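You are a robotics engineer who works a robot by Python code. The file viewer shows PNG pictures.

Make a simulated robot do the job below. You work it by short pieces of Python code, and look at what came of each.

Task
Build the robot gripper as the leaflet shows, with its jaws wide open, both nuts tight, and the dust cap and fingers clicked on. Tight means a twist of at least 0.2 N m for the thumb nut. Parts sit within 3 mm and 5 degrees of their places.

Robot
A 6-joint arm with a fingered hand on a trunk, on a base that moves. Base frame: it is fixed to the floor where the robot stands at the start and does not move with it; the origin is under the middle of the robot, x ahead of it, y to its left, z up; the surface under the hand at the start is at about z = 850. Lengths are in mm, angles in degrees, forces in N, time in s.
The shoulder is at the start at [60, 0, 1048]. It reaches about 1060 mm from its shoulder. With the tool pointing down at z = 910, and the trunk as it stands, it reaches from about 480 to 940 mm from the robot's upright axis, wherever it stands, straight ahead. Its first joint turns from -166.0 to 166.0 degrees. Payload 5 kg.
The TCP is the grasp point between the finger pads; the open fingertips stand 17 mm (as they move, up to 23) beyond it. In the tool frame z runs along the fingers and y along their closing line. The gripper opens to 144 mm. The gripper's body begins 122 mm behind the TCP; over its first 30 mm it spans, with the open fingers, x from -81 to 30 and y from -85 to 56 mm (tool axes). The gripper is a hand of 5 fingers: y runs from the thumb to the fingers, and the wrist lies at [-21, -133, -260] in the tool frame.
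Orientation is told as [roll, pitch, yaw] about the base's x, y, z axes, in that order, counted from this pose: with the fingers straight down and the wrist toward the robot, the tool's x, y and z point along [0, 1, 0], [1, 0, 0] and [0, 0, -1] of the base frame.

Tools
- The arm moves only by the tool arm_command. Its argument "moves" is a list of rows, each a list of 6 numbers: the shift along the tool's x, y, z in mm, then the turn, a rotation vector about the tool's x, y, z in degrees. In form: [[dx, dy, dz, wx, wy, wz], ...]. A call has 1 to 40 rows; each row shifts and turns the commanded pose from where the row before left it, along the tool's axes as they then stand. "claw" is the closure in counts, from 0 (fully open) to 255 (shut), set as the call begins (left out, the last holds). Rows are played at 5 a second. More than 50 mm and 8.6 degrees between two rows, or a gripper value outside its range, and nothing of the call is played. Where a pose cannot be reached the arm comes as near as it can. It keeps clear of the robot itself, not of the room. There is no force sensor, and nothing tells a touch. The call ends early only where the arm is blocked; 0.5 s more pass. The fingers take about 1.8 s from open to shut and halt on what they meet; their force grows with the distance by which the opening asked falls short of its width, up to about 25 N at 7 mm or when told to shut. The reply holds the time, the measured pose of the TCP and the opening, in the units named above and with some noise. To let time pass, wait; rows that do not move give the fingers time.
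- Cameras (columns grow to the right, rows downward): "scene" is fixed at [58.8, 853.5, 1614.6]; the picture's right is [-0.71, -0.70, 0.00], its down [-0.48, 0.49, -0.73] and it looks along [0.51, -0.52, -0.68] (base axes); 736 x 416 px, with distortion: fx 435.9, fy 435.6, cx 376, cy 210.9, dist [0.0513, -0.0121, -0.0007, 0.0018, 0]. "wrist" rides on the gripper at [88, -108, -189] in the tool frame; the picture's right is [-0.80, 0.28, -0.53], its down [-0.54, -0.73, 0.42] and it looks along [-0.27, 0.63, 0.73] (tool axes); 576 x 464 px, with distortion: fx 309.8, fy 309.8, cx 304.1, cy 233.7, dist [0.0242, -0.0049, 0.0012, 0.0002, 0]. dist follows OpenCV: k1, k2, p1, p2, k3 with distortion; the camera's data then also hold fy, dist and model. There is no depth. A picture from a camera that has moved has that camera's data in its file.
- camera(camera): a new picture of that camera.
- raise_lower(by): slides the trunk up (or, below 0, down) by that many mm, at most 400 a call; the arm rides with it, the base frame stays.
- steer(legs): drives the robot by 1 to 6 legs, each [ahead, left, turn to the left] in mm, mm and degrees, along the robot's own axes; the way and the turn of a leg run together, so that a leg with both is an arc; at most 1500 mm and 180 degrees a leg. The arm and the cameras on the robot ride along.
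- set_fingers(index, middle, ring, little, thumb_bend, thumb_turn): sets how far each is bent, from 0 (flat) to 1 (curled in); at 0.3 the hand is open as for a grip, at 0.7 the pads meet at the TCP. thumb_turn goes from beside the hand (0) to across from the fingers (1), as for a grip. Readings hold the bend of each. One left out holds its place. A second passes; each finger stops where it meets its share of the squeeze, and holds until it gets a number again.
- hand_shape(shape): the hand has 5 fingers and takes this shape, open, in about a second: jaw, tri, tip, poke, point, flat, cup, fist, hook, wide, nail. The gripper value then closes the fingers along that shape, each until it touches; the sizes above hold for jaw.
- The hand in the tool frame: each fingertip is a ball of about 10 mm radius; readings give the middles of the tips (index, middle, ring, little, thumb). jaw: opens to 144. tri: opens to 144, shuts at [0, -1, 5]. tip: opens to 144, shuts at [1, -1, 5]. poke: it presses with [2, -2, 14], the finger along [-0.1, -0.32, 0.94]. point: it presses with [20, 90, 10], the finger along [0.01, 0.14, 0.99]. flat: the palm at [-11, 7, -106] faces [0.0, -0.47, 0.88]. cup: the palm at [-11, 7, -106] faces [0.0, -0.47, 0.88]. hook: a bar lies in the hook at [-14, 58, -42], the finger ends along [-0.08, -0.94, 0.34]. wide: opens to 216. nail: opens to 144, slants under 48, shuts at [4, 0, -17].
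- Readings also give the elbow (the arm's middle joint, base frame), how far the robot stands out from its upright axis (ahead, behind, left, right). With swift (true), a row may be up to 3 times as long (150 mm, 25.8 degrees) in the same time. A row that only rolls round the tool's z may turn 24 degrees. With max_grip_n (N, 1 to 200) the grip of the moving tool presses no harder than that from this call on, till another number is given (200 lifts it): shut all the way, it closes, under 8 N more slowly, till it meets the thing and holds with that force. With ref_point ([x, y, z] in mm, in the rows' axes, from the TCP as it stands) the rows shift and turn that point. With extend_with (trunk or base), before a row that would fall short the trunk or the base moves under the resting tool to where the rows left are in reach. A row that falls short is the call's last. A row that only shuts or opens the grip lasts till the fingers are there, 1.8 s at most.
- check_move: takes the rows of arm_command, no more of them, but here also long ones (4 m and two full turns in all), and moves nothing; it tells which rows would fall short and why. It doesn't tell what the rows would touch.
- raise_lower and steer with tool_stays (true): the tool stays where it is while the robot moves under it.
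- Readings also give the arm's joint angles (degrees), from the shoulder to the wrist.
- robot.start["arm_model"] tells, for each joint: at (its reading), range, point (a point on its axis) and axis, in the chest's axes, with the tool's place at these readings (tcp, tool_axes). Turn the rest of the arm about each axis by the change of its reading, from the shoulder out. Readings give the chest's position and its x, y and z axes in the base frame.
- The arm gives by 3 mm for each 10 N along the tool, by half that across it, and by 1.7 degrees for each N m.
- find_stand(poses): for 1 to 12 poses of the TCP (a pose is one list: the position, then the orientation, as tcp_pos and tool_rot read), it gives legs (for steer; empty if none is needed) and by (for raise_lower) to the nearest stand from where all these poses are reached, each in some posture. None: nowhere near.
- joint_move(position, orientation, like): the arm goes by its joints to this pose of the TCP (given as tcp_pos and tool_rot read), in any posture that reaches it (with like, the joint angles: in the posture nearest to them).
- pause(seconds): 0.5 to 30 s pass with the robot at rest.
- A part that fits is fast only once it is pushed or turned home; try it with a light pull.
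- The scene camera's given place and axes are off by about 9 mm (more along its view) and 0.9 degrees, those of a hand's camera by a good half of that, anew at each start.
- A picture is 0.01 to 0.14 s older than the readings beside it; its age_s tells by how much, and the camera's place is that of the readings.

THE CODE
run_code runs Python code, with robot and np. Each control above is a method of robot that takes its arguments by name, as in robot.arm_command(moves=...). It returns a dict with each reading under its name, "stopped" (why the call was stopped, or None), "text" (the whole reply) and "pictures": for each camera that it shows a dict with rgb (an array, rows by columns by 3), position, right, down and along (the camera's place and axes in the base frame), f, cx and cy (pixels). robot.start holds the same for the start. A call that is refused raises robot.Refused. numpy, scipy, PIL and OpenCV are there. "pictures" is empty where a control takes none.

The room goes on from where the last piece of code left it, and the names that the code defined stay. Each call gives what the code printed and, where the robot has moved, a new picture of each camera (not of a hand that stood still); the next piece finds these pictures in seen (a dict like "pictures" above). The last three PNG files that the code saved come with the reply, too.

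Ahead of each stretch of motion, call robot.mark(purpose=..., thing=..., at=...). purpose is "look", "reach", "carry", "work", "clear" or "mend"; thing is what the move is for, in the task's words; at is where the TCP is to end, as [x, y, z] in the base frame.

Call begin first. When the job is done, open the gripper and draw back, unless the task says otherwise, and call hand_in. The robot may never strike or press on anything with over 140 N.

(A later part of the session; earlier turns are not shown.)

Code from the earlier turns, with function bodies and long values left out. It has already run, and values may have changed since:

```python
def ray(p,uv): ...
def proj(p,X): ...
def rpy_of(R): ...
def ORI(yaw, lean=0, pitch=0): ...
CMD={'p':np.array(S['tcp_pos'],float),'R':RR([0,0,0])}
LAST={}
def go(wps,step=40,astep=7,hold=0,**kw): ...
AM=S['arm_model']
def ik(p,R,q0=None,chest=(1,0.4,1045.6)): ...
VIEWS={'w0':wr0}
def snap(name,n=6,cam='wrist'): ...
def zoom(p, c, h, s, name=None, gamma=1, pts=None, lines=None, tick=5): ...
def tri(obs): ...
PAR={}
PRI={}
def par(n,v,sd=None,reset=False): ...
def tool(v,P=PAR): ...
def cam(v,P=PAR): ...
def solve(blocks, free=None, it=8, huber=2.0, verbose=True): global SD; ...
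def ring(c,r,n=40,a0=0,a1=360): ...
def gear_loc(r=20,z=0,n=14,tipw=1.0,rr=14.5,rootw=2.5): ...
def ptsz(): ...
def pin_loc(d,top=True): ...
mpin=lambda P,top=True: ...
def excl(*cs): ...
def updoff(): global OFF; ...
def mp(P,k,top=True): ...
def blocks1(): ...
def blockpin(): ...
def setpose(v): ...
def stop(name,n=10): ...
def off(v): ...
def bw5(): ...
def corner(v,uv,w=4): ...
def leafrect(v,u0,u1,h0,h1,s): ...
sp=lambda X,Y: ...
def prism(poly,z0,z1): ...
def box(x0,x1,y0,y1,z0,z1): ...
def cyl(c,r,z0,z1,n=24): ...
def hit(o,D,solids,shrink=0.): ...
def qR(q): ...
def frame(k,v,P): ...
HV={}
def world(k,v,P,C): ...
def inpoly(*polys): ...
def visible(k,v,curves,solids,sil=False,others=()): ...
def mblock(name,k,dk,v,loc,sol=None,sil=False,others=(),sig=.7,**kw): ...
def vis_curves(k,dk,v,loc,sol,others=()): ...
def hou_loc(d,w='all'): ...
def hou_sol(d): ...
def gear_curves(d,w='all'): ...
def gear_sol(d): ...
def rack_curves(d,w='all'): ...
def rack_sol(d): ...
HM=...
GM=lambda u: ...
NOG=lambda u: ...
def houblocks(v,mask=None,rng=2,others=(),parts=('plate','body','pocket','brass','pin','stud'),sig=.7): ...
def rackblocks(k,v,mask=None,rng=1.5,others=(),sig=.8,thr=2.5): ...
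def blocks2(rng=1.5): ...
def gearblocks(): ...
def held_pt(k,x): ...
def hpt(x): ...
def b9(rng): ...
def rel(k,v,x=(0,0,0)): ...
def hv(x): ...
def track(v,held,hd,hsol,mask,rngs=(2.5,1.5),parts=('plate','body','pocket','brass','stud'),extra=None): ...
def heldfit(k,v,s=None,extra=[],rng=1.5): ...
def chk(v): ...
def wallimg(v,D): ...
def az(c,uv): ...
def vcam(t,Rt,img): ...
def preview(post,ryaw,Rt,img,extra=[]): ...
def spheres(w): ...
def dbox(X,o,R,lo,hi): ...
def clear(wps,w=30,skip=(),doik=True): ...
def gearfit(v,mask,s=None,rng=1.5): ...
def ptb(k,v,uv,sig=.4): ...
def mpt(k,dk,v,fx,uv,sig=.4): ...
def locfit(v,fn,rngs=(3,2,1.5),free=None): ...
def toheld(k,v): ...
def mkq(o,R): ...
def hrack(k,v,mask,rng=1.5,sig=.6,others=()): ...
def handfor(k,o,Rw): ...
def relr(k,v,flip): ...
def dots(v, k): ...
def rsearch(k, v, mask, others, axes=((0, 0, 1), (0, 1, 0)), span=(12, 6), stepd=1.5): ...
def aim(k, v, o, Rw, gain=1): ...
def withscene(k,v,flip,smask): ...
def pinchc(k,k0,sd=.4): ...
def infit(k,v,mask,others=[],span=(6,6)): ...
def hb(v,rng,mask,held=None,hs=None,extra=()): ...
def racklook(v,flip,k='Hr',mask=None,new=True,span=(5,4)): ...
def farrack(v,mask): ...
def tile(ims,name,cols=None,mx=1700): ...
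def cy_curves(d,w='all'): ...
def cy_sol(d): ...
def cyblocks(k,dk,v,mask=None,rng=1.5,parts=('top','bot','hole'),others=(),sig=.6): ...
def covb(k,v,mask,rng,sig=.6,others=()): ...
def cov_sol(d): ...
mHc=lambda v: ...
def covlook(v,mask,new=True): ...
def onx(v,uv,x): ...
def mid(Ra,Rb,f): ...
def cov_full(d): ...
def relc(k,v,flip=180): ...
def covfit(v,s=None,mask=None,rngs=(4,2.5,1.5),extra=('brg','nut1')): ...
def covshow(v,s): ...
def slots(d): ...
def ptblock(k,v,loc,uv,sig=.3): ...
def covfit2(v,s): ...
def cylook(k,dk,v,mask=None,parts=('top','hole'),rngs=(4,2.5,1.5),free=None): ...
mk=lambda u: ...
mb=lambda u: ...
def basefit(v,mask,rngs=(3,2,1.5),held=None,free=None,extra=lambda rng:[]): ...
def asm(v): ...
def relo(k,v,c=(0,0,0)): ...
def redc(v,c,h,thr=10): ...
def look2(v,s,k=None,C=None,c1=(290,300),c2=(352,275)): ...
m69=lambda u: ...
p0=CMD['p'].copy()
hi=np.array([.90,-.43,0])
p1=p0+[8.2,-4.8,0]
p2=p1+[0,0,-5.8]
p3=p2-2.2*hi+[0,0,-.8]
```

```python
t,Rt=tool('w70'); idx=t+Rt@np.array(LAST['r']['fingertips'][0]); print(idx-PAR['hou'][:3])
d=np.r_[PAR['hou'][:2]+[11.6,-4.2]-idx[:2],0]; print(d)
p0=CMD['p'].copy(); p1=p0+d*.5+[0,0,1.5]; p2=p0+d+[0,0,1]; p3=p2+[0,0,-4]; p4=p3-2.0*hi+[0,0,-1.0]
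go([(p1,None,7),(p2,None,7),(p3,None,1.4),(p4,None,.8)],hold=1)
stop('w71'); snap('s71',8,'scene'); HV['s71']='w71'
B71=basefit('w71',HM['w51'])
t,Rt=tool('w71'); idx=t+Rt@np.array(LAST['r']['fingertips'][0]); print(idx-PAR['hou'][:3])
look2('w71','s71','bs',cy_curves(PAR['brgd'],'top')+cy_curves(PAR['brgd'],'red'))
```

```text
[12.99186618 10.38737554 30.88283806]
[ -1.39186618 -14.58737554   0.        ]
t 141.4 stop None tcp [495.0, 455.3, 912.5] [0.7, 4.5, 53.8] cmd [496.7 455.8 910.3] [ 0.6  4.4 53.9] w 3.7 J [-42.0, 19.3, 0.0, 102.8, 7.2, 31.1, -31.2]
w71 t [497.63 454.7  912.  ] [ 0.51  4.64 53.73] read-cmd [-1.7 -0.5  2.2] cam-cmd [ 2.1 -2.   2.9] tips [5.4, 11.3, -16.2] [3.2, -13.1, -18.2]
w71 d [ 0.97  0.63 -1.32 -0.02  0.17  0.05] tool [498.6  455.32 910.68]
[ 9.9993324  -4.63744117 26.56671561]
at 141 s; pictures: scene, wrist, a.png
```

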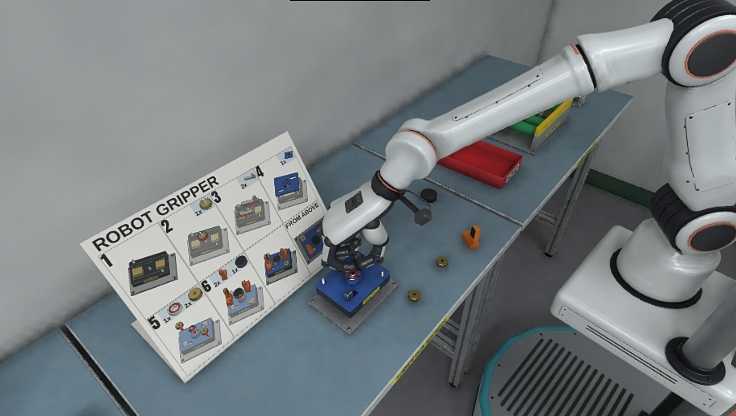

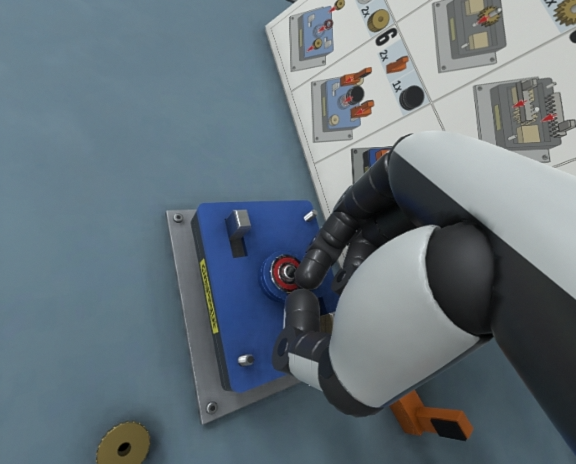

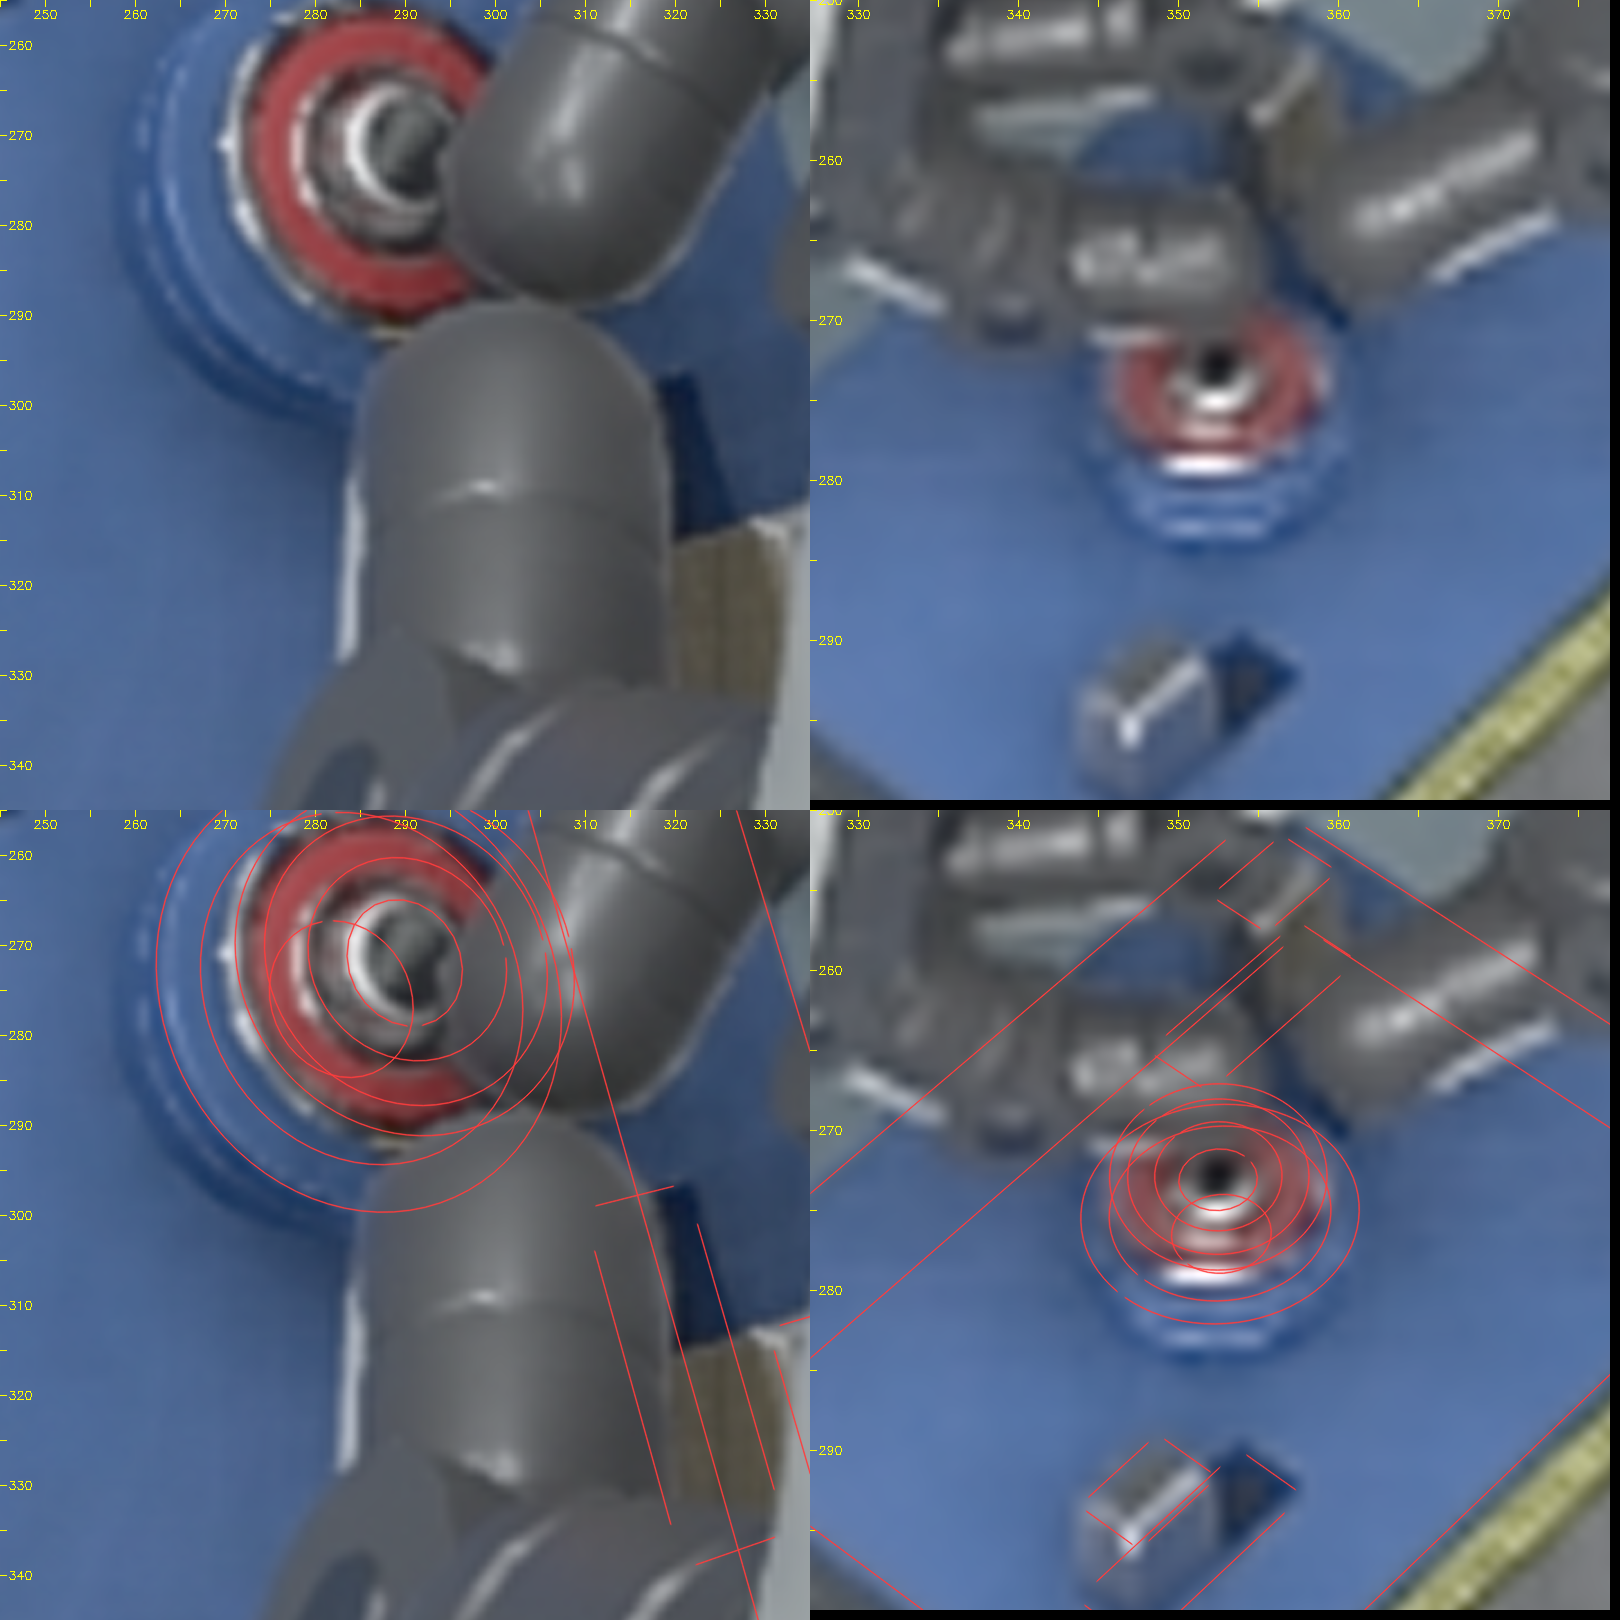

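```python
par('bs',np.r_[hpt([0,0,19]),0,0,0],[.3,.3,3,.01,4,4],reset=True)
m71=lambda u:u[0]<292 and u[1]<287 or (u[0]<286) or (u[1]<262 and u[0]<297)
for rng in (2,1.5,1.2):
    B=cyblocks('bs','brgd','w71',m71,rng,('top','red'))+[mblock('bsr','bs','brgd','s71',lambda d:[ring((0,0,0),d[3],70)],None,rng=1.2,mode='red',sig=.7,thr=3,mask=lambda u:u[1]>272 or u[0]>355)]
    solve(B,free=['bs'],it=4,verbose=False)
print(relo('bs','w71'),SD)
look2('w71','s71','bs',cy_curves(PAR['brgd'],'top')+cy_curves(PAR['brgd'],'red'),c1=(288,272))
```

```text
(array([-0.03,  0.35, 18.82]), 'lean', array([-1.8, -1.4])) {'bs': array([0.21642462, 0.11200851, 0.42486847, 0.01      , 1.06794148, 1.28381356])}
at 141 s; pictures: a.png
```

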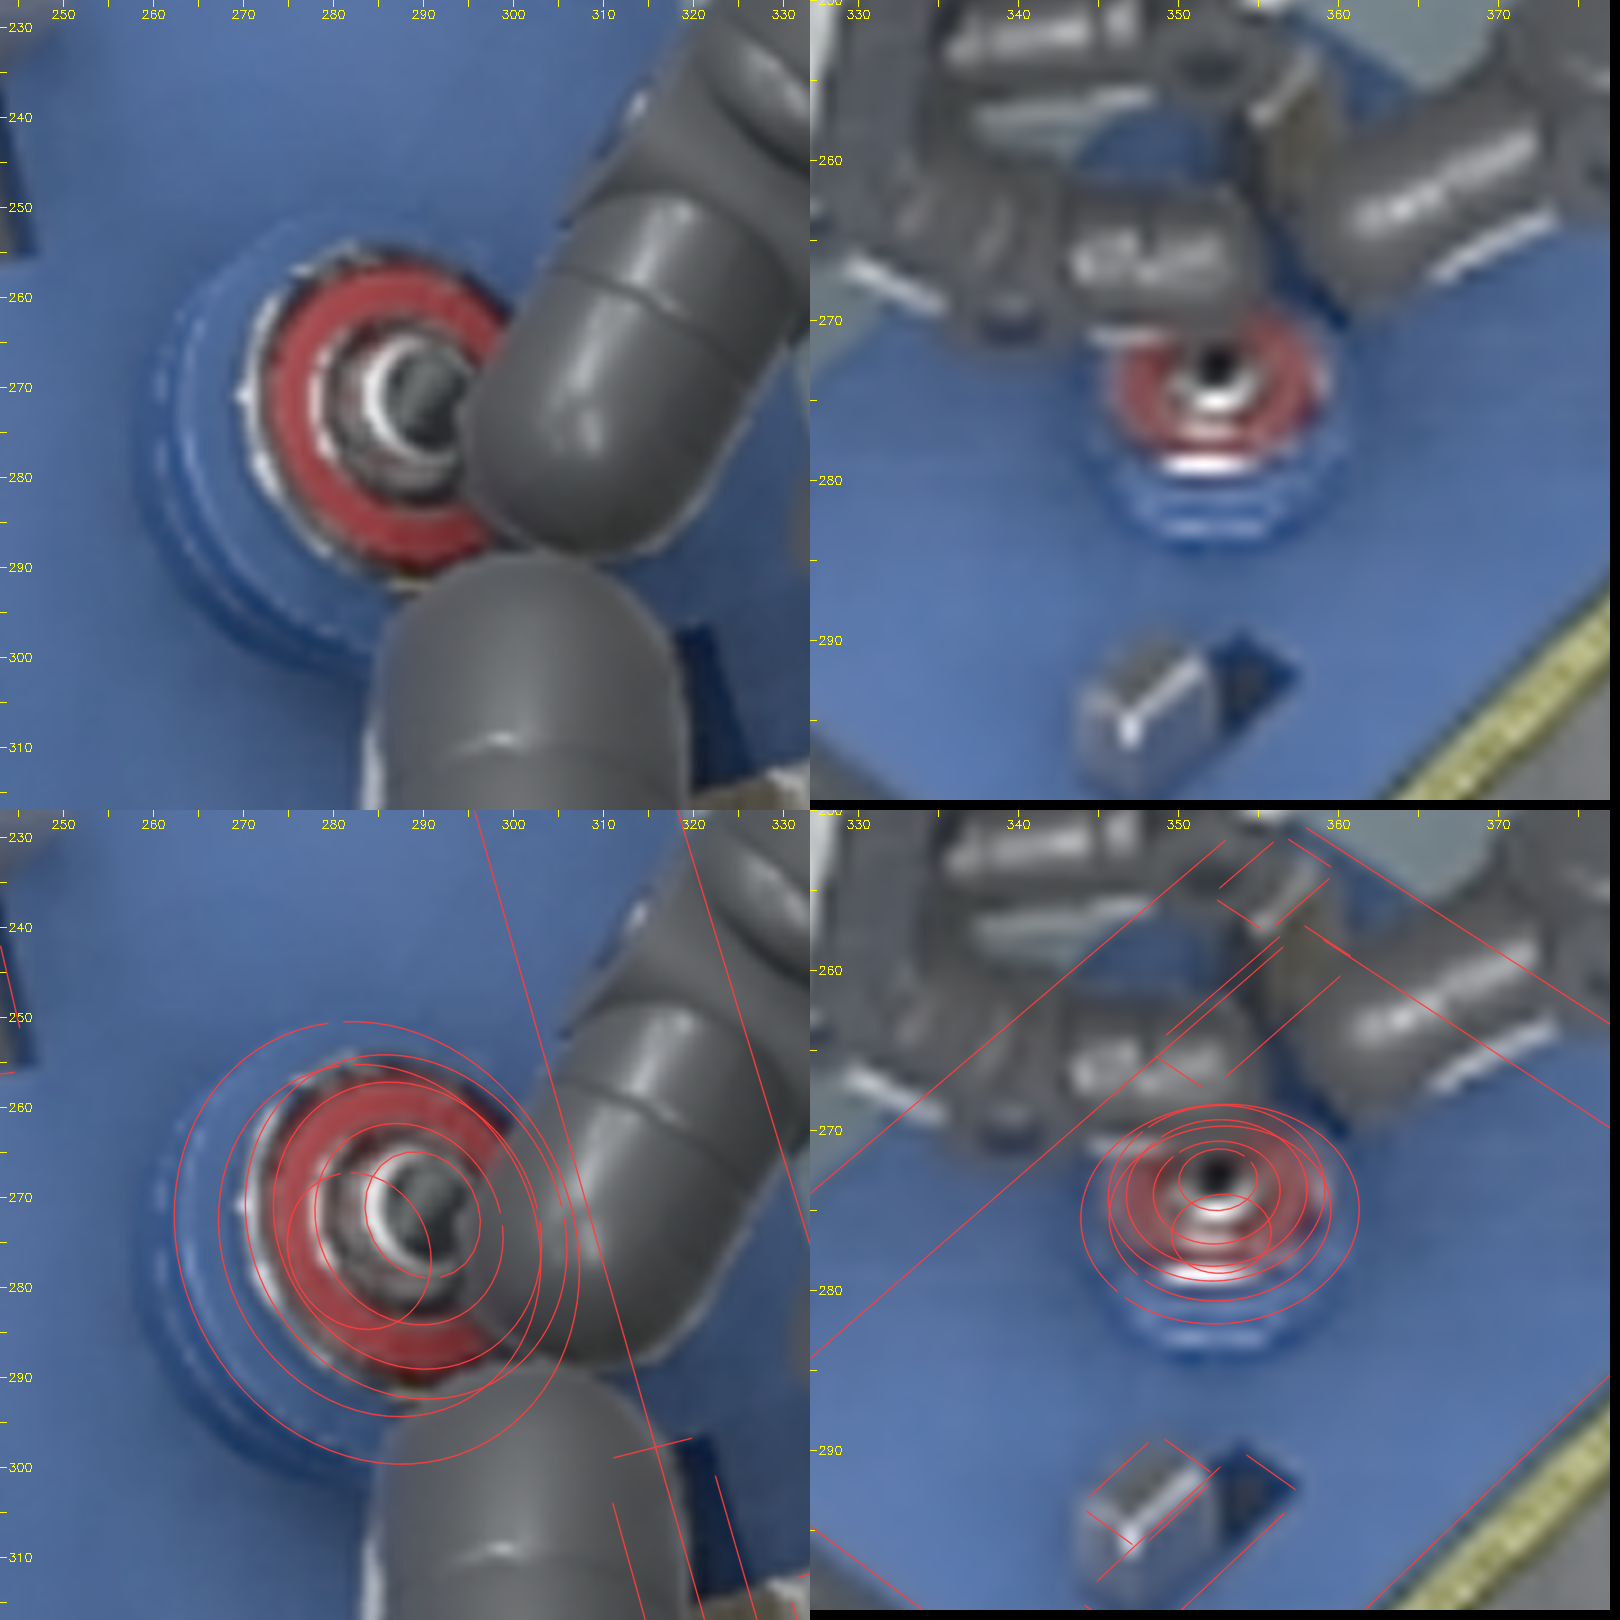

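```python
print([k for k in VIEWS])
ims=[zoom(VIEWS['s67'],(350,258),(45,32),12,gamma=.6),zoom(VIEWS['w67'],(315,290),(65,125),4,gamma=.6)]
tile(ims,'a.png',2)
```

```text
['w0', 'w1', 's0', 'w2', 's2', 'w3', 's3', 'w4', 's4', 'w5', 'w6', 'w7', 's7', 'w8', 'w9', 's9', 'w10', 'w11', 's11', 'w12', 'w13', 'w14', 'w15', 's15', 'w16', 's16', 'w17', 'w18', 'w19', 'w20', 'w21', 's21', 'w22', 's22', 'w23', 's23', 'w24', 's24', 'w25', 's25', 'w26', 's26', 'w27', 's27', 'w28', 'w29', 'w30', 'w31', 'w32', 'w33', 'w34', 'w35', 'w36', 'w37', 'w38', 'w39', 'w40', 'w41', 'w42', 's42', 'w43', 'w44', 'w45', 's45', 'w46', 'w47', 'w48', 'w49', 'w50', 's50', 'w51', 's51', 'w52', 'w53', 'w54', 'w55', 's55', 'w56', 'w57', 'w58', 's58', 'w59', 's59', 'w60', 's60', 'w61', 's61', 'w62', 's62', 'w63', 's63', 'w64', 's64', 'w65', 's65', 'w66', 's66', 'w67', 's67', 'w68', 's68', 'w69', 's69', 'w70', 's70', 'w71', 's71']
at 141 s; pictures: a.png
```

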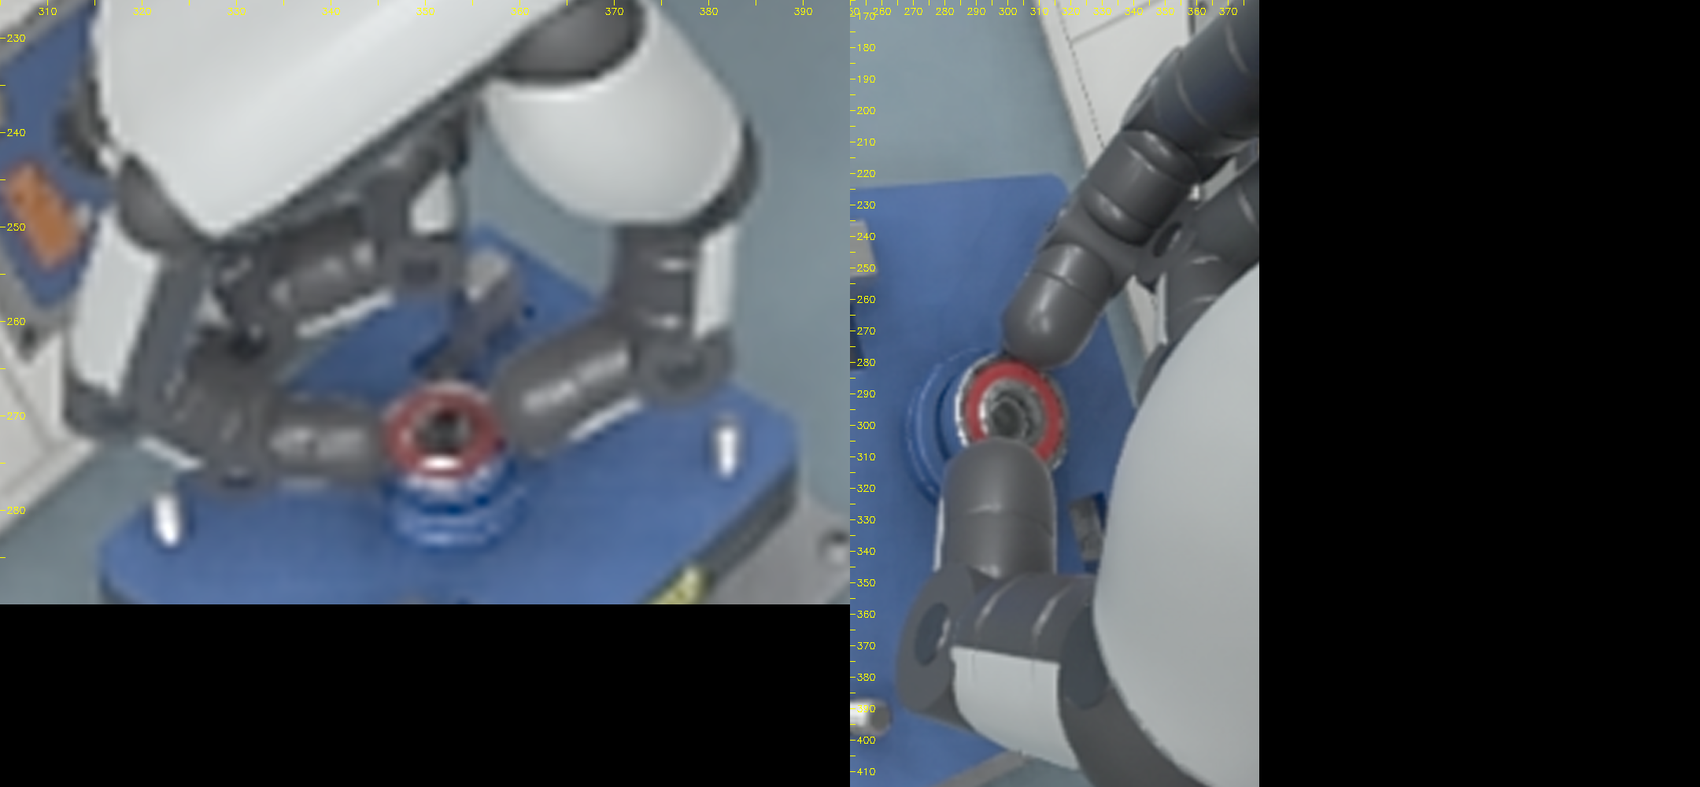

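```python
t,Rt=tool('w67')
X,e=tri([(cam('s67'),np.array([377.0,265.3])),(cam('w67'),np.array([276.0,366.0]))]); print('thumb IP disc',(Rt.T@(X-t)).round(1),e)
def ontool(v,s,uv,x):
    t,Rt=tool(v); c=cam(s); o=Rt.T@(c['position']-t); d=Rt.T@ray(c,np.array(uv,float))[0]; return (o+d*(x-o[0])/d[0]).round(1)
for x in (12,15,18): print(x,'DIP',ontool('w67','s67',(330.3,276.8),x),'PIP',ontool('w67','s67',(316.5,270.3),x+2))
print([ (v,VIEWS[v]['read']['fingertips'][0],VIEWS[v]['read']['fingertips'][4],VIEWS[v]['read']['gripper_width'],rpy_of(VIEWS[v]['Rt']).round(0).tolist()) for v in('w7','w9','w11','w15','w16','w21','w24','w27','w28','w42','w45','w50')])
ims=[]
for s in('s9','s11','s21','s24','s27','s45'):
    v='w'+s[1:]; c=proj(cam(s),tool(v)[0]).ravel(); ims.append(zoom(VIEWS[s],c+[0,-12],(40,35),7,gamma=.6))
tile(ims,'a.png',3)
```

```text
thumb IP disc [ 11.7 -55.5 -30.5] [array([0.08, 0.05]), array([ 0.38, -0.19])]
12 DIP [ 12.   40.2 -22.6] PIP [ 14.   62.8 -52. ]
15 DIP [ 15.   39.9 -26.2] PIP [ 17.   62.4 -55.4]
18 DIP [ 18.   39.6 -29.8] PIP [ 20.   62.  -58.9]
[('w7', [1.4, 13.1, 5.9], [0.3, -13.3, 5.0], 8.5, [-0.0, -0.0, 35.0]), ('w9', [1.4, 13.1, 5.9], [0.3, -13.3, 5.0], 8.5, [0.0, 0.0, 31.0]), ('w11', [1.4, 13.1, 5.9], [0.3, -13.3, 5.0], 8.6, [0.0, -0.0, 31.0]), ('w15', [0.2, 24.8, 6.1], [0.3, -26.3, 3.7], 29.7, [0.0, 0.0, 31.0]), ('w16', [1.3, 27.4, 6.1], [0.6, -29.9, 4.3], 36.5, [-33.0, -0.0, 111.0]), ('w21', [2.4, 13.7, 5.6], [4.1, -15.2, 4.3], 6.5, [-32.0, -9.0, 88.0]), ('w24', [0.7, 13.4, 6.2], [1.0, -15.2, 3.8], 6.1, [-34.0, -3.0, 97.0]), ('w27', [0.0, 26.5, 6.4], [0.4, -27.9, 4.9], 30.6, [-34.0, -3.0, 97.0]), ('w28', [0.1, 27.2, 6.0], [0.0, -27.5, 4.9], 32.5, [15.0, 0.0, -21.0]), ('w42', [12.0, 38.6, 6.0], [0.5, -41.9, 3.5], 58.4, [-0.0, 0.0, -27.0]),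 ('w45', [12.0, 12.8, 5.6], [0.2, -15.8, 3.7], 13.6, [-0.0, 0.0, -27.0]), ('w50', [13.0, 10.3, 5.9], [0.0, -14.8, 4.3], 4.8, [-0.0, -2.0, -27.0])]
at 141 s; pictures: a.png
```

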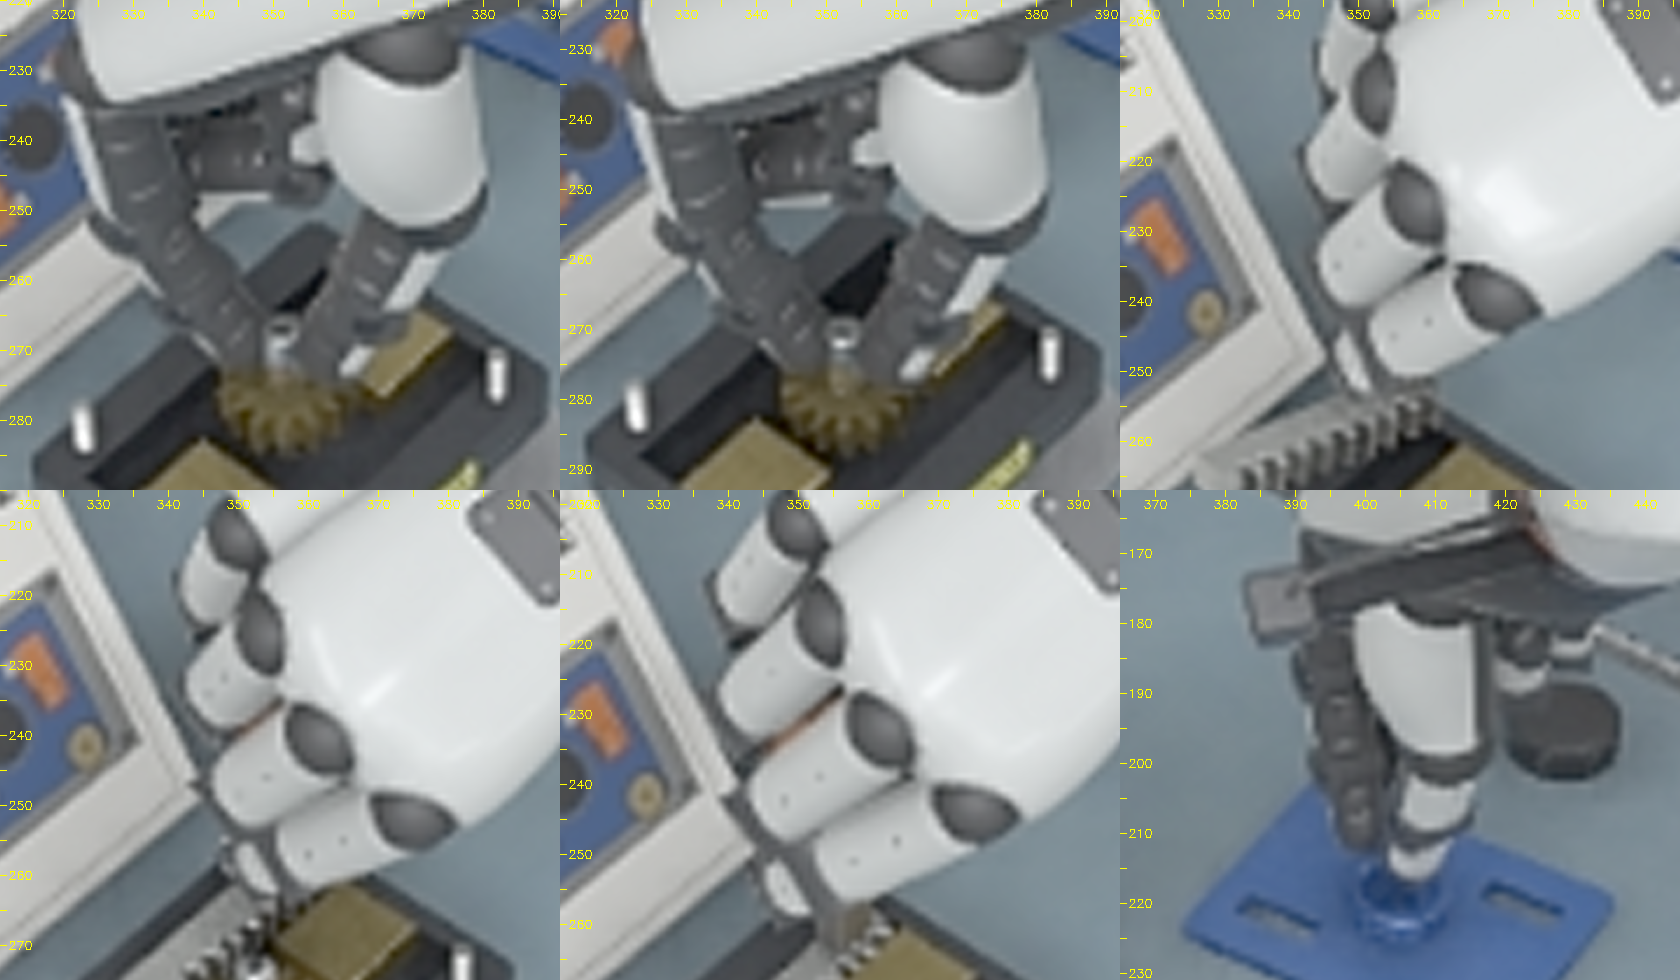

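```python
for v in ['w43','w44','w45','w46','w47','w48','w49','w50','w51','w52','w53','w54']:
    p=VIEWS[v]; t,Rt=tool(v); f=np.array(p['read']['fingertips']); W=f@Rt.T+t
    print(v,'tool z',t[2].round(1),'cmd',p['cmd'][0][2].round(1),'read',p['read']['tcp_pos'][2],'pitch',rpy_of(Rt).round(1)[:2],'tips y',f[0,1],f[4,1],'ball h over plate',(W[[0,1,4],2]-855.4).round(1))
tile([zoom(VIEWS[v],(290,290),(70,70),4,gamma=.6) for v in ('w43','w44','w46','w47','w48','w49')],'a.png',3)
ims=[]
for v in ('w71','w58','w2','w3','w28','w41'):
    for k in('nut1','nut2'):
        c=proj(cam(v),PAR[k][:3]).ravel()
        if 20<c[0]<556 and 20<c[1]<455: ims.append(zoom(VIEWS[v],c,(35,35),7,gamma=.6)); print(v,k,c)
tile(ims,'b.png',3)
```

```text
w43 tool z 872.1 cmd 871.5 read 873.0 pitch [-0.2  0. ] tips y 36.8 -37.4 ball h over plate [12.1 11.1 13. ]
w44 tool z 871.0 cmd 869.3 read 871.4 pitch [-0.3  0.3] tips y 30.9 -32.1 ball h over plate [10.8 10.1 12.1]
w45 tool z 898.6 cmd 897.3 read 899.5 pitch [-0.3  0.1] tips y 12.8 -15.8 ball h over plate [37.5 37.3 39.5]
w46 tool z 873.6 cmd 872.5 read 874.0 pitch [-0.3 -1.5] tips y 35.3 -36.7 ball h over plate [14.5 14.  13.5]
w47 tool z 874.6 cmd 871.4 read 876.5 pitch [-0.1 -1.4] tips y 20.9 -23.8 ball h over plate [14.1 14.1 15.5]
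w48 tool z 872.1 cmd 868.0 read 874.0 pitch [-0.1 -2.2] tips y 34.6 -34.2 ball h over plate [13.1 11.8 11.1]
w49 tool z 874.2 cmd 869.2 read 874.8 pitch [-0.  -2.5] tips y 21.4 -23.9 ball h over plate [14.  15.4 14.4]
w50 tool z 891.2 cmd 890.2 read 892.2 pitch [-0.3 -2.4] tips y 10.3 -14.8 ball h over plate [30.3 30.3 30.9]
w51 tool z 891.3 cmd 890.2 read 892.5 pitch [-0.1  0. ] tips y 26.8 -29.7 ball h over plate [ 53.8 106.5  51.7]
w52 tool z 865.9 cmd 863.9 read 866.7 pitch [-0.1  2.9] tips y 35.0 -36.1 ball h over plate [24.  78.  28.5]
w53 tool z 850.3 cmd 847.0 read 851.0 pitch [0.1 2.6] tips y 35.0 -36.1 ball h over plate [ 8.5 62.3 12.7]
w54 tool z 848.6 cmd 846.5 read 849.7 pitch [0.1 3. ] tips y 23.5 -27.8 ball h over plate [ 7.7 76.4 12.1]
w71 nut1 [121.97156273 449.71471726]
w2 nut1 [ 98.83033633 256.37225574]
w41 nut1 [363.15572178 272.29697365]
w41 nut2 [368.34876858 205.3793608 ]
at 141 s; pictures: a.png, b.png
```

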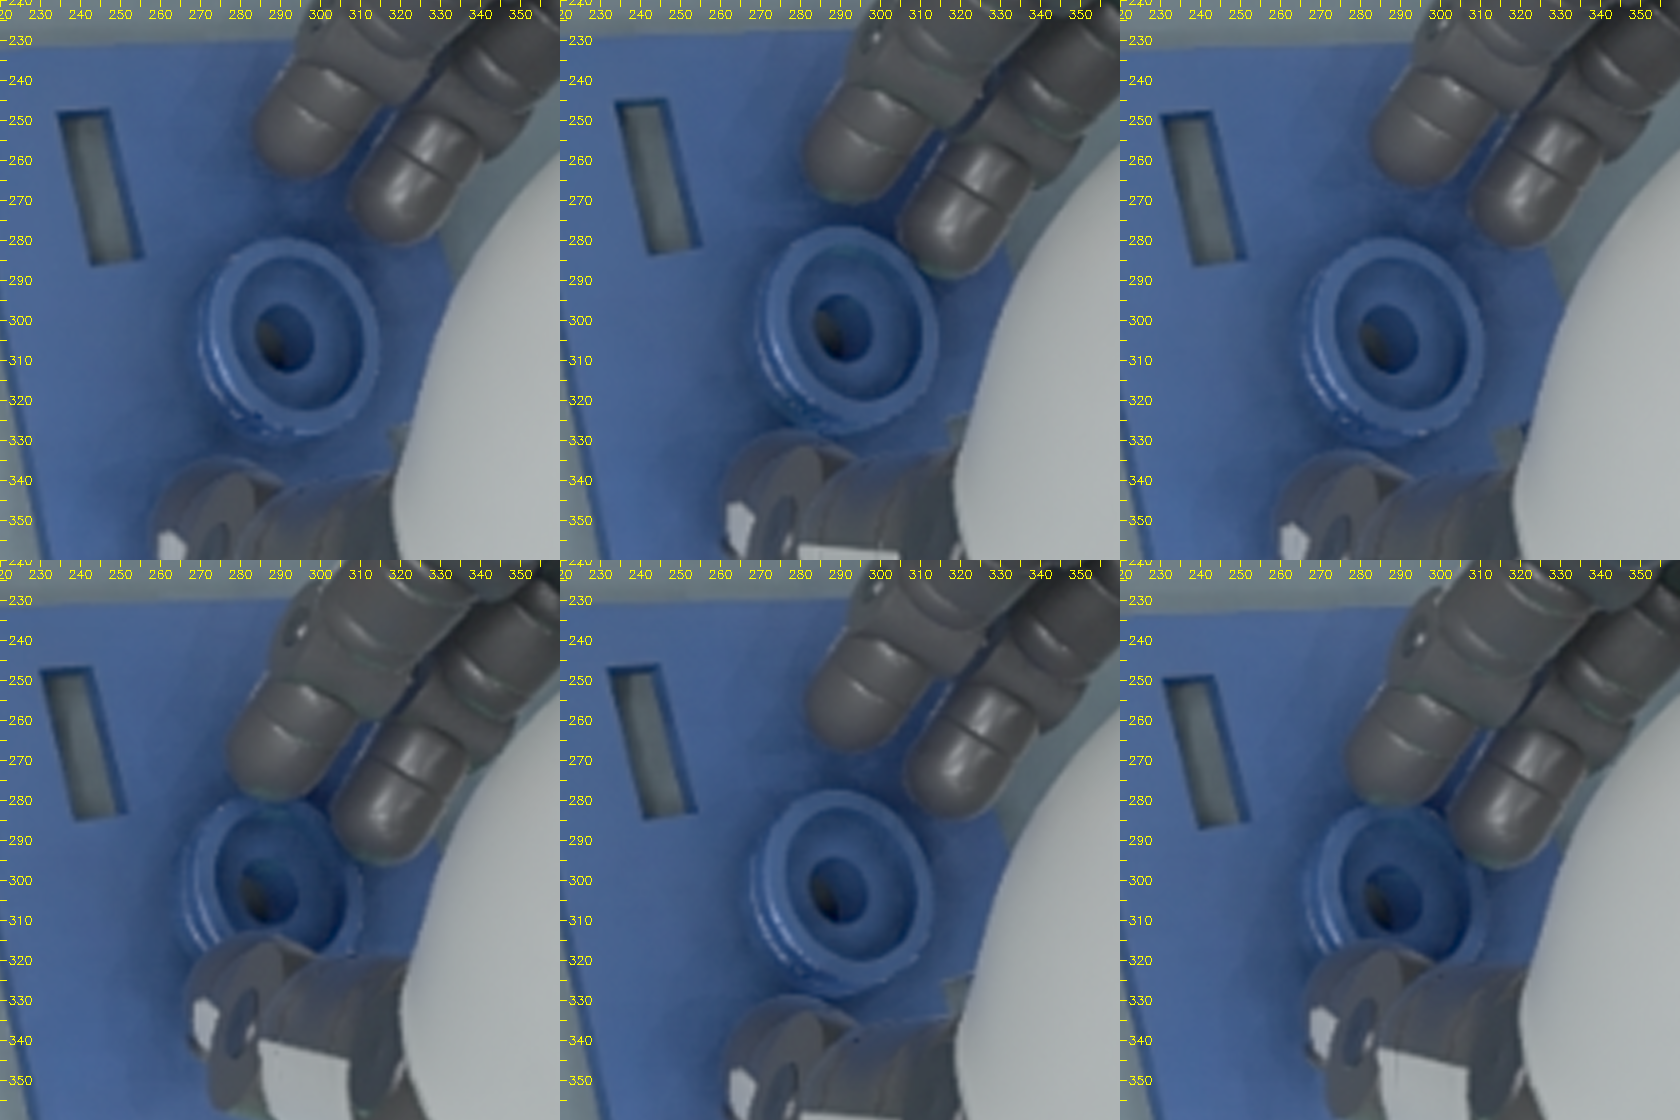

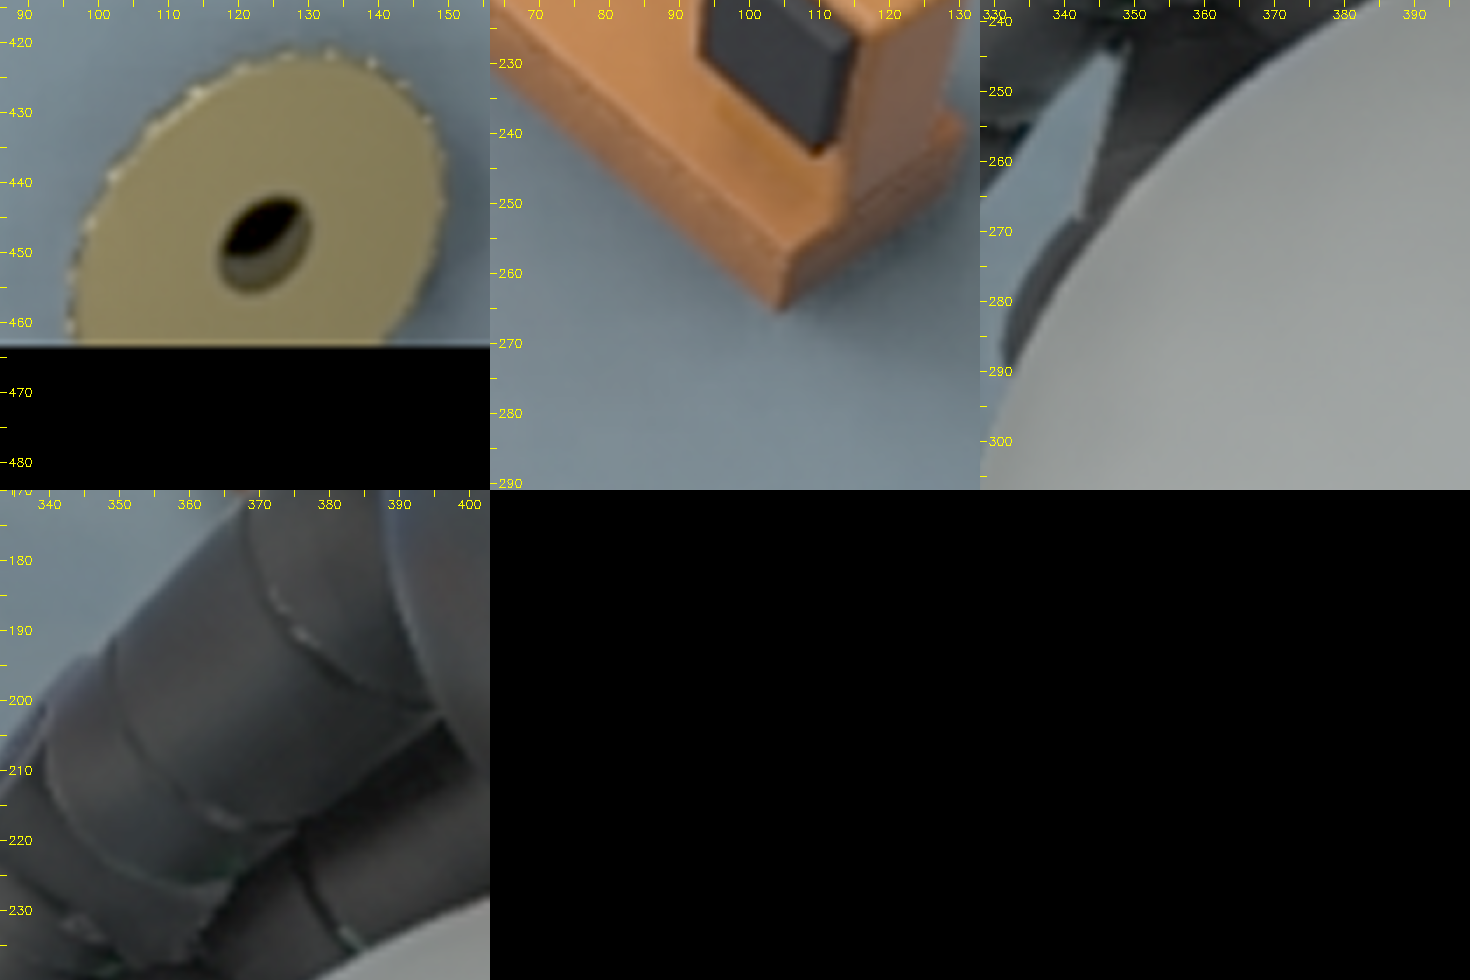

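```python
S1=hpt([46.07,-39.99,4]); S2=hpt([-46.07,39.99,4]); print(S1,S2, AM['range'], LAST['r'].get('chest'))
print({k:v for k,v in LAST['r'].items() if k not in('pictures','text')})
q0=np.array(LAST['r']['joint angles'])
def sweep(P,yaws,chest=1045.6,z=17):
    q=q0.copy(); out=[]
    for y in yaws:
        q,e,pts=ik(np.array(P)+[0,0,z],ORI(y),q,chest=(1,.4,chest)); out.append((y,q[[0,1,3,4,5,6]].round().astype(int).tolist(),round(e,1)))
    for o in out: print(o)
print('S1'); sweep(S1,range(50,150,15)); sweep(S1,range(50,-120,-15))
print('S2'); sweep(S2,range(50,150,15)); sweep(S2,range(50,-120,-15))
print('nut1'); sweep([392,392.7,851.4],range(50,130,15))
print('nut2'); sweep([407.6,278.6,851.4],range(50,130,15))
```

```text
[455.24235056 424.40824359 903.37846369] [528.43093625 522.03001844 903.37846369] [[-164.0, 164.0], [-84.0, 118.0], [0.0, 0.0], [2.0, 147.0], [-164.0, 164.0], [-164.0, 164.0], [-172.0, 172.0]] None
{'stopped': None, 'time': 141.4, 'tcp_pos': [495.0, 455.3, 912.5], 'tool_rot': [0.7, 4.5, 53.8], 'gripper_width': 3.7, 'shape': 'nail', 'bend': [0.74, 0.93, 0.95, 0.96, 0.55, 1.0], 'fingertips': [[5.4, 11.3, -16.2], [-12.6, -5.0, -67.2], [-35.0, -10.6, -79.2], [-52.6, -11.6, -87.9], [3.2, -13.1, -18.2]], 'joint angles': [-42.0, 19.3, 0.0, 102.8, 7.2, 31.1, -31.2], 'elbow': [177.5, 101.2, 1368.2], "joints allow a turn about the tool's z of": [0.0, -100.0], 'trunk travel left (down, up)': [-457.0, 133.0], 'robot x, y, heading': [-0.5, 0.1, -0.0], 'stands out': [593.0, 319.0, 526.0, 319.0], 'chest position': [0.5, 1.4, 1047.2], 'chest axes': [[1.0, -0.0001, -0.0008], [0.0001, 1.0, -0.0015], [0.0008, 0.0015, 1.0]]}
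S1
(50, [-43, 9, 117, 8, 20, -23], np.float64(0.0))
(65, [-39, 11, 114, 30, 29, -63], np.float64(0.0))
(80, [-36, 14, 110, 34, 42, -87], np.float64(0.0))
(95, [-34, 19, 104, 31, 55, -104], np.float64(0.0))
(110, [-34, 24, 96, 25, 68, -118], np.float64(0.0))
(125, [-34, 29, 88, 17, 82, -132], np.float64(0.0))
(140, [-35, 34, 80, 8, 95, -145], np.float64(0.0))
(50, [-43, 9, 117, 8, 20, -23], np.float64(0.0))
(35, [-48, 8, 118, -30, 22, 28], np.float64(0.0))
(20, [-52, 10, 116, -51, 33, 57], np.float64(0.0))
(5, [-56, 12, 113, -59, 46, 72], np.float64(0.0))
(-10, [-59, 16, 107, -62, 60, 81], np.float64(0.0))
(-25, [-60, 21, 101, -63, 74, 86], np.float64(0.0))
(-40, [-61, 26, 93, -63, 87, 91], np.float64(0.0))
(-55, [-60, 31, 85, -64, 99, 95], np.float64(0.0))
(-70, [-59, 37, 77, -65, 112, 98], np.float64(0.0))
(-85, [-57, 42, 68, -65, 124, 101], np.float64(0.0))
(-100, [-55, 46, 61, -67, 136, 104], np.float64(0.0))
(-115, [-52, 50, 55, -67, 146, 108], np.float64(0.0))
S2
(50, [-46, 26, 93, -1, 28, -17], np.float64(0.0))
(65, [-42, 28, 90, 19, 35, -52], np.float64(0.0))
(80, [-40, 32, 84, 25, 47, -76], np.float64(0.0))
(95, [-38, 37, 77, 23, 61, -94], np.float64(0.0))
(110, [-37, 43, 67, 18, 76, -110], np.float64(0.0))
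(125, [-37, 50, 54, 10, 93, -125], np.float64(0.0))
(140, [-38, 60, 36, -1, 113, -140], np.float64(0.0))
(50, [-46, 26, 93, -1, 28, -17], np.float64(0.0))
(35, [-49, 26, 93, -27, 30, 21], np.float64(0.0))
(20, [-53, 27, 92, -45, 40, 47], np.float64(0.0))
(5, [-55, 30, 87, -55, 53, 61], np.float64(0.0))
(-10, [-58, 34, 80, -60, 67, 70], np.float64(0.0))
(-25, [-59, 40, 71, -63, 82, 75], np.float64(0.0))
(-40, [-59, 47, 60, -67, 99, 77], np.float64(0.0))
(-55, [-59, 55, 45, -73, 117, 76], np.float64(0.0))
(-70, [-58, 72, 14, -96, 153, 56], np.float64(0.0))
(-85, [-57, 73, 13, -100, 164, 59], np.float64(17.0))
(-100, [-55, 70, 17, -93, 164, 74], np.float64(31.8))
(-115, [-53, 69, 19, -84, 164, 89], np.float64(42.9))
nut1
(50, [-47, 5, 131, 14, 9, -21], np.float64(0.0))
(65, [-42, 6, 129, 50, 20, -77], np.float64(0.0))
(80, [-38, 10, 125, 49, 33, -98], np.float64(0.0))
(95, [-36, 14, 119, 42, 46, -112], np.float64(0.0))
(110, [-35, 18, 113, 34, 59, -124], np.float64(0.0))
(125, [-35, 23, 106, 25, 71, -136], np.float64(0.0))
nut2
(50, [-30, -4, 141, 53, 16, -76], np.float64(0.0))
(65, [-26, -1, 138, 54, 30, -99], np.float64(0.0))
(80, [-23, 3, 133, 47, 43, -114], np.float64(0.0))
(95, [-21, 8, 127, 38, 55, -126], np.float64(0.0))
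(110, [-21, 13, 120, 29, 66, -137], np.float64(0.0))
(125, [-22, 18, 114, 19, 76, -147], np.float64(0.0))
at 141 s; pictures: none, as the robot has not moved
```

```python
for ch in (1045.6,945.6,895.6):
    print('chest',ch)
    for nm,P in (('S1',S1),('S2',S2)):
        qs=[];el=[]
        for yy in (np.arange(50,121,5),np.arange(50,-96,-5)):
            q=q0.copy(); L=[]
            for y in yy:
                q,e,pts=ik(np.array(P)+[0,0,17],ORI(y),q,chest=(1,.4,ch)); L.append(np.r_[y,q,e,pts[3][2]])
            qs+=L
        qs=np.array(sorted(qs,key=lambda r:r[0])); ok=qs[:,8]<.1; qs=qs[ok]; dq=abs(np.diff(qs[:,1:8],axis=0))/5
        print(nm,'yaw',qs[0,0],qs[-1,0],'min j6',abs(qs[:,6]).min().round(),'max rate',dq.max(0).round(1),'q at ends',qs[0,1:8].round(),qs[-1,1:8].round(),'elbow z',qs[:,9].min().round())
    for nm,P,ys in (('nut1',[392,392.7,851.4],(54,70,90)),('nut2',[407.6,278.6,851.4],(54,70,90)),('fB',[408,180,880],(-30,0,30,60,90)),('cap',[577,118,851.4],(-30,0,30,60))):
        print(nm,[(y,ik(np.array(P)+[0,0,17],ORI(y),q0,chest=(1,.4,ch))[0][[0,1,3,4,5,6]].round().astype(int).tolist()) for y in ys])
```

```text
chest 1045.6
S1 yaw -95.0 120.0 min j6 20.0 max rate [0.3 0.4 0.  0.6 2.6 0.9 3.5] q at ends [-55.  45.   0.  63. -66. 132. 103.] [ -34.   27.    0.   91.   20.   77. -127.] elbow z 1270.0
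S2 yaw -70.0 120.0 min j6 28.0 max rate [0.2 1.8 0.  3.3 2.9 3.7 2.9] q at ends [-58.  72.   0.  14. -96. 153.  56.] [ -37.   48.    0.   58.   13.   87. -120.] elbow z 1117.0
nut1 [(54, [-45, 5, 131, 32, 11, -44]), (70, [-40, 7, 128, 51, 24, -86]), (90, [-36, 12, 121, 45, 42, -108])]
nut2 [(54, [-29, -3, 140, 55, 20, -84]), (70, [-24, 0, 136, 52, 34, -105]), (90, [-22, 7, 129, 41, 51, -122])]
fB [(-30, [-46, -9, 140, -65, 59, 94]), (0, [-37, -17, 147, -57, 33, 67]), (30, [-21, -17, 147, 14, 19, -30]), (60, [-10, -11, 143, 43, 40, -102]), (90, [-7, 0, 132, 30, 63, -131])]
cap [(-30, [-23, 10, 124, -67, 41, 87]), (0, [-14, 6, 129, -49, 14, 52]), (30, [-5, 9, 126, 49, 21, -79]), (60, [1, 16, 116, 40, 48, -113])]
chest 945.6
S1 yaw -95.0 120.0 min j6 36.0 max rate [0.3 0.4 0.  0.6 1.5 1.4 2.3] q at ends [-55.  42.   0.  53. -88. 158.  78.] [ -34.   23.    0.   84.   12.   89. -123.] elbow z 1182.0
S2 yaw -55.0 120.0 min j6 42.0 max rate [0.2 1.  0.  1.8 1.4 2.1 2. ] q at ends [-59.  57.   0.  28. -88. 139.  54.] [ -37.   46.    0.   47.    6.  100. -117.] elbow z 1106.0
nut1 [(54, [-45, -5, 125, 6, 27, -26]), (70, [-40, -2, 122, 25, 36, -64]), (90, [-36, 4, 116, 29, 53, -95])]
nut2 [(54, [-29, -14, 134, 22, 34, -57]), (70, [-24, -10, 130, 30, 47, -86]), (90, [-22, -3, 123, 27, 63, -111])]
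fB [(-30, [-46, -18, 133, -62, 73, 75]), (0, [-37, -27, 140, -45, 48, 44]), (30, [-21, -28, 141, 1, 37, -25]), (60, [-10, -20, 135, 25, 55, -87]), (90, [-7, -9, 125, 19, 77, -123])]
cap [(-30, [-23, 2, 118, -57, 52, 67]), (0, [-14, -3, 123, -28, 29, 23]), (30, [-5, 0, 120, 23, 34, -58]), (60, [1, 8, 110, 27, 59, -102])]
chest 895.6
S1 yaw -85.0 120.0 min j6 44.0 max rate [0.3 0.4 0.  0.7 1.3 1.9 2. ] q at ends [-57.  39.   0.  52. -97. 162.  64.] [ -34.   21.    0.   78.    9.   96. -122.] elbow z 1147.0
S2 yaw -50.0 120.0 min j6 50.0 max rate [0.2 1.5 0.  2.7 2.3 2.9 2.1] q at ends [-59.  58.   0.  19. -96. 146.  39.] [ -37.   48.    0.   37.    2.  109. -117.] elbow z 1050.0
nut1 [(54, [-45, -8, 121, 1, 36, -25]), (70, [-40, -5, 118, 18, 44, -60]), (90, [-36, 1, 112, 23, 59, -90])]
nut2 [(54, [-29, -17, 129, 14, 42, -52]), (70, [-24, -13, 125, 22, 54, -81]), (90, [-22, -6, 119, 22, 69, -107])]
fB [(-30, [-46, -20, 127, -62, 80, 67]), (0, [-37, -30, 134, -44, 56, 36]), (30, [-21, -31, 135, -4, 46, -25]), (60, [-10, -23, 129, 18, 62, -83]), (90, [-7, -11, 120, 15, 84, -120])]
cap [(-30, [-23, -1, 114, -54, 59, 58]), (0, [-14, -6, 119, -26, 37, 16]), (30, [-5, -3, 116, 15, 42, -53]), (60, [1, 5, 106, 22, 65, -98])]
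at 141 s; pictures: none, as the robot has not moved
```

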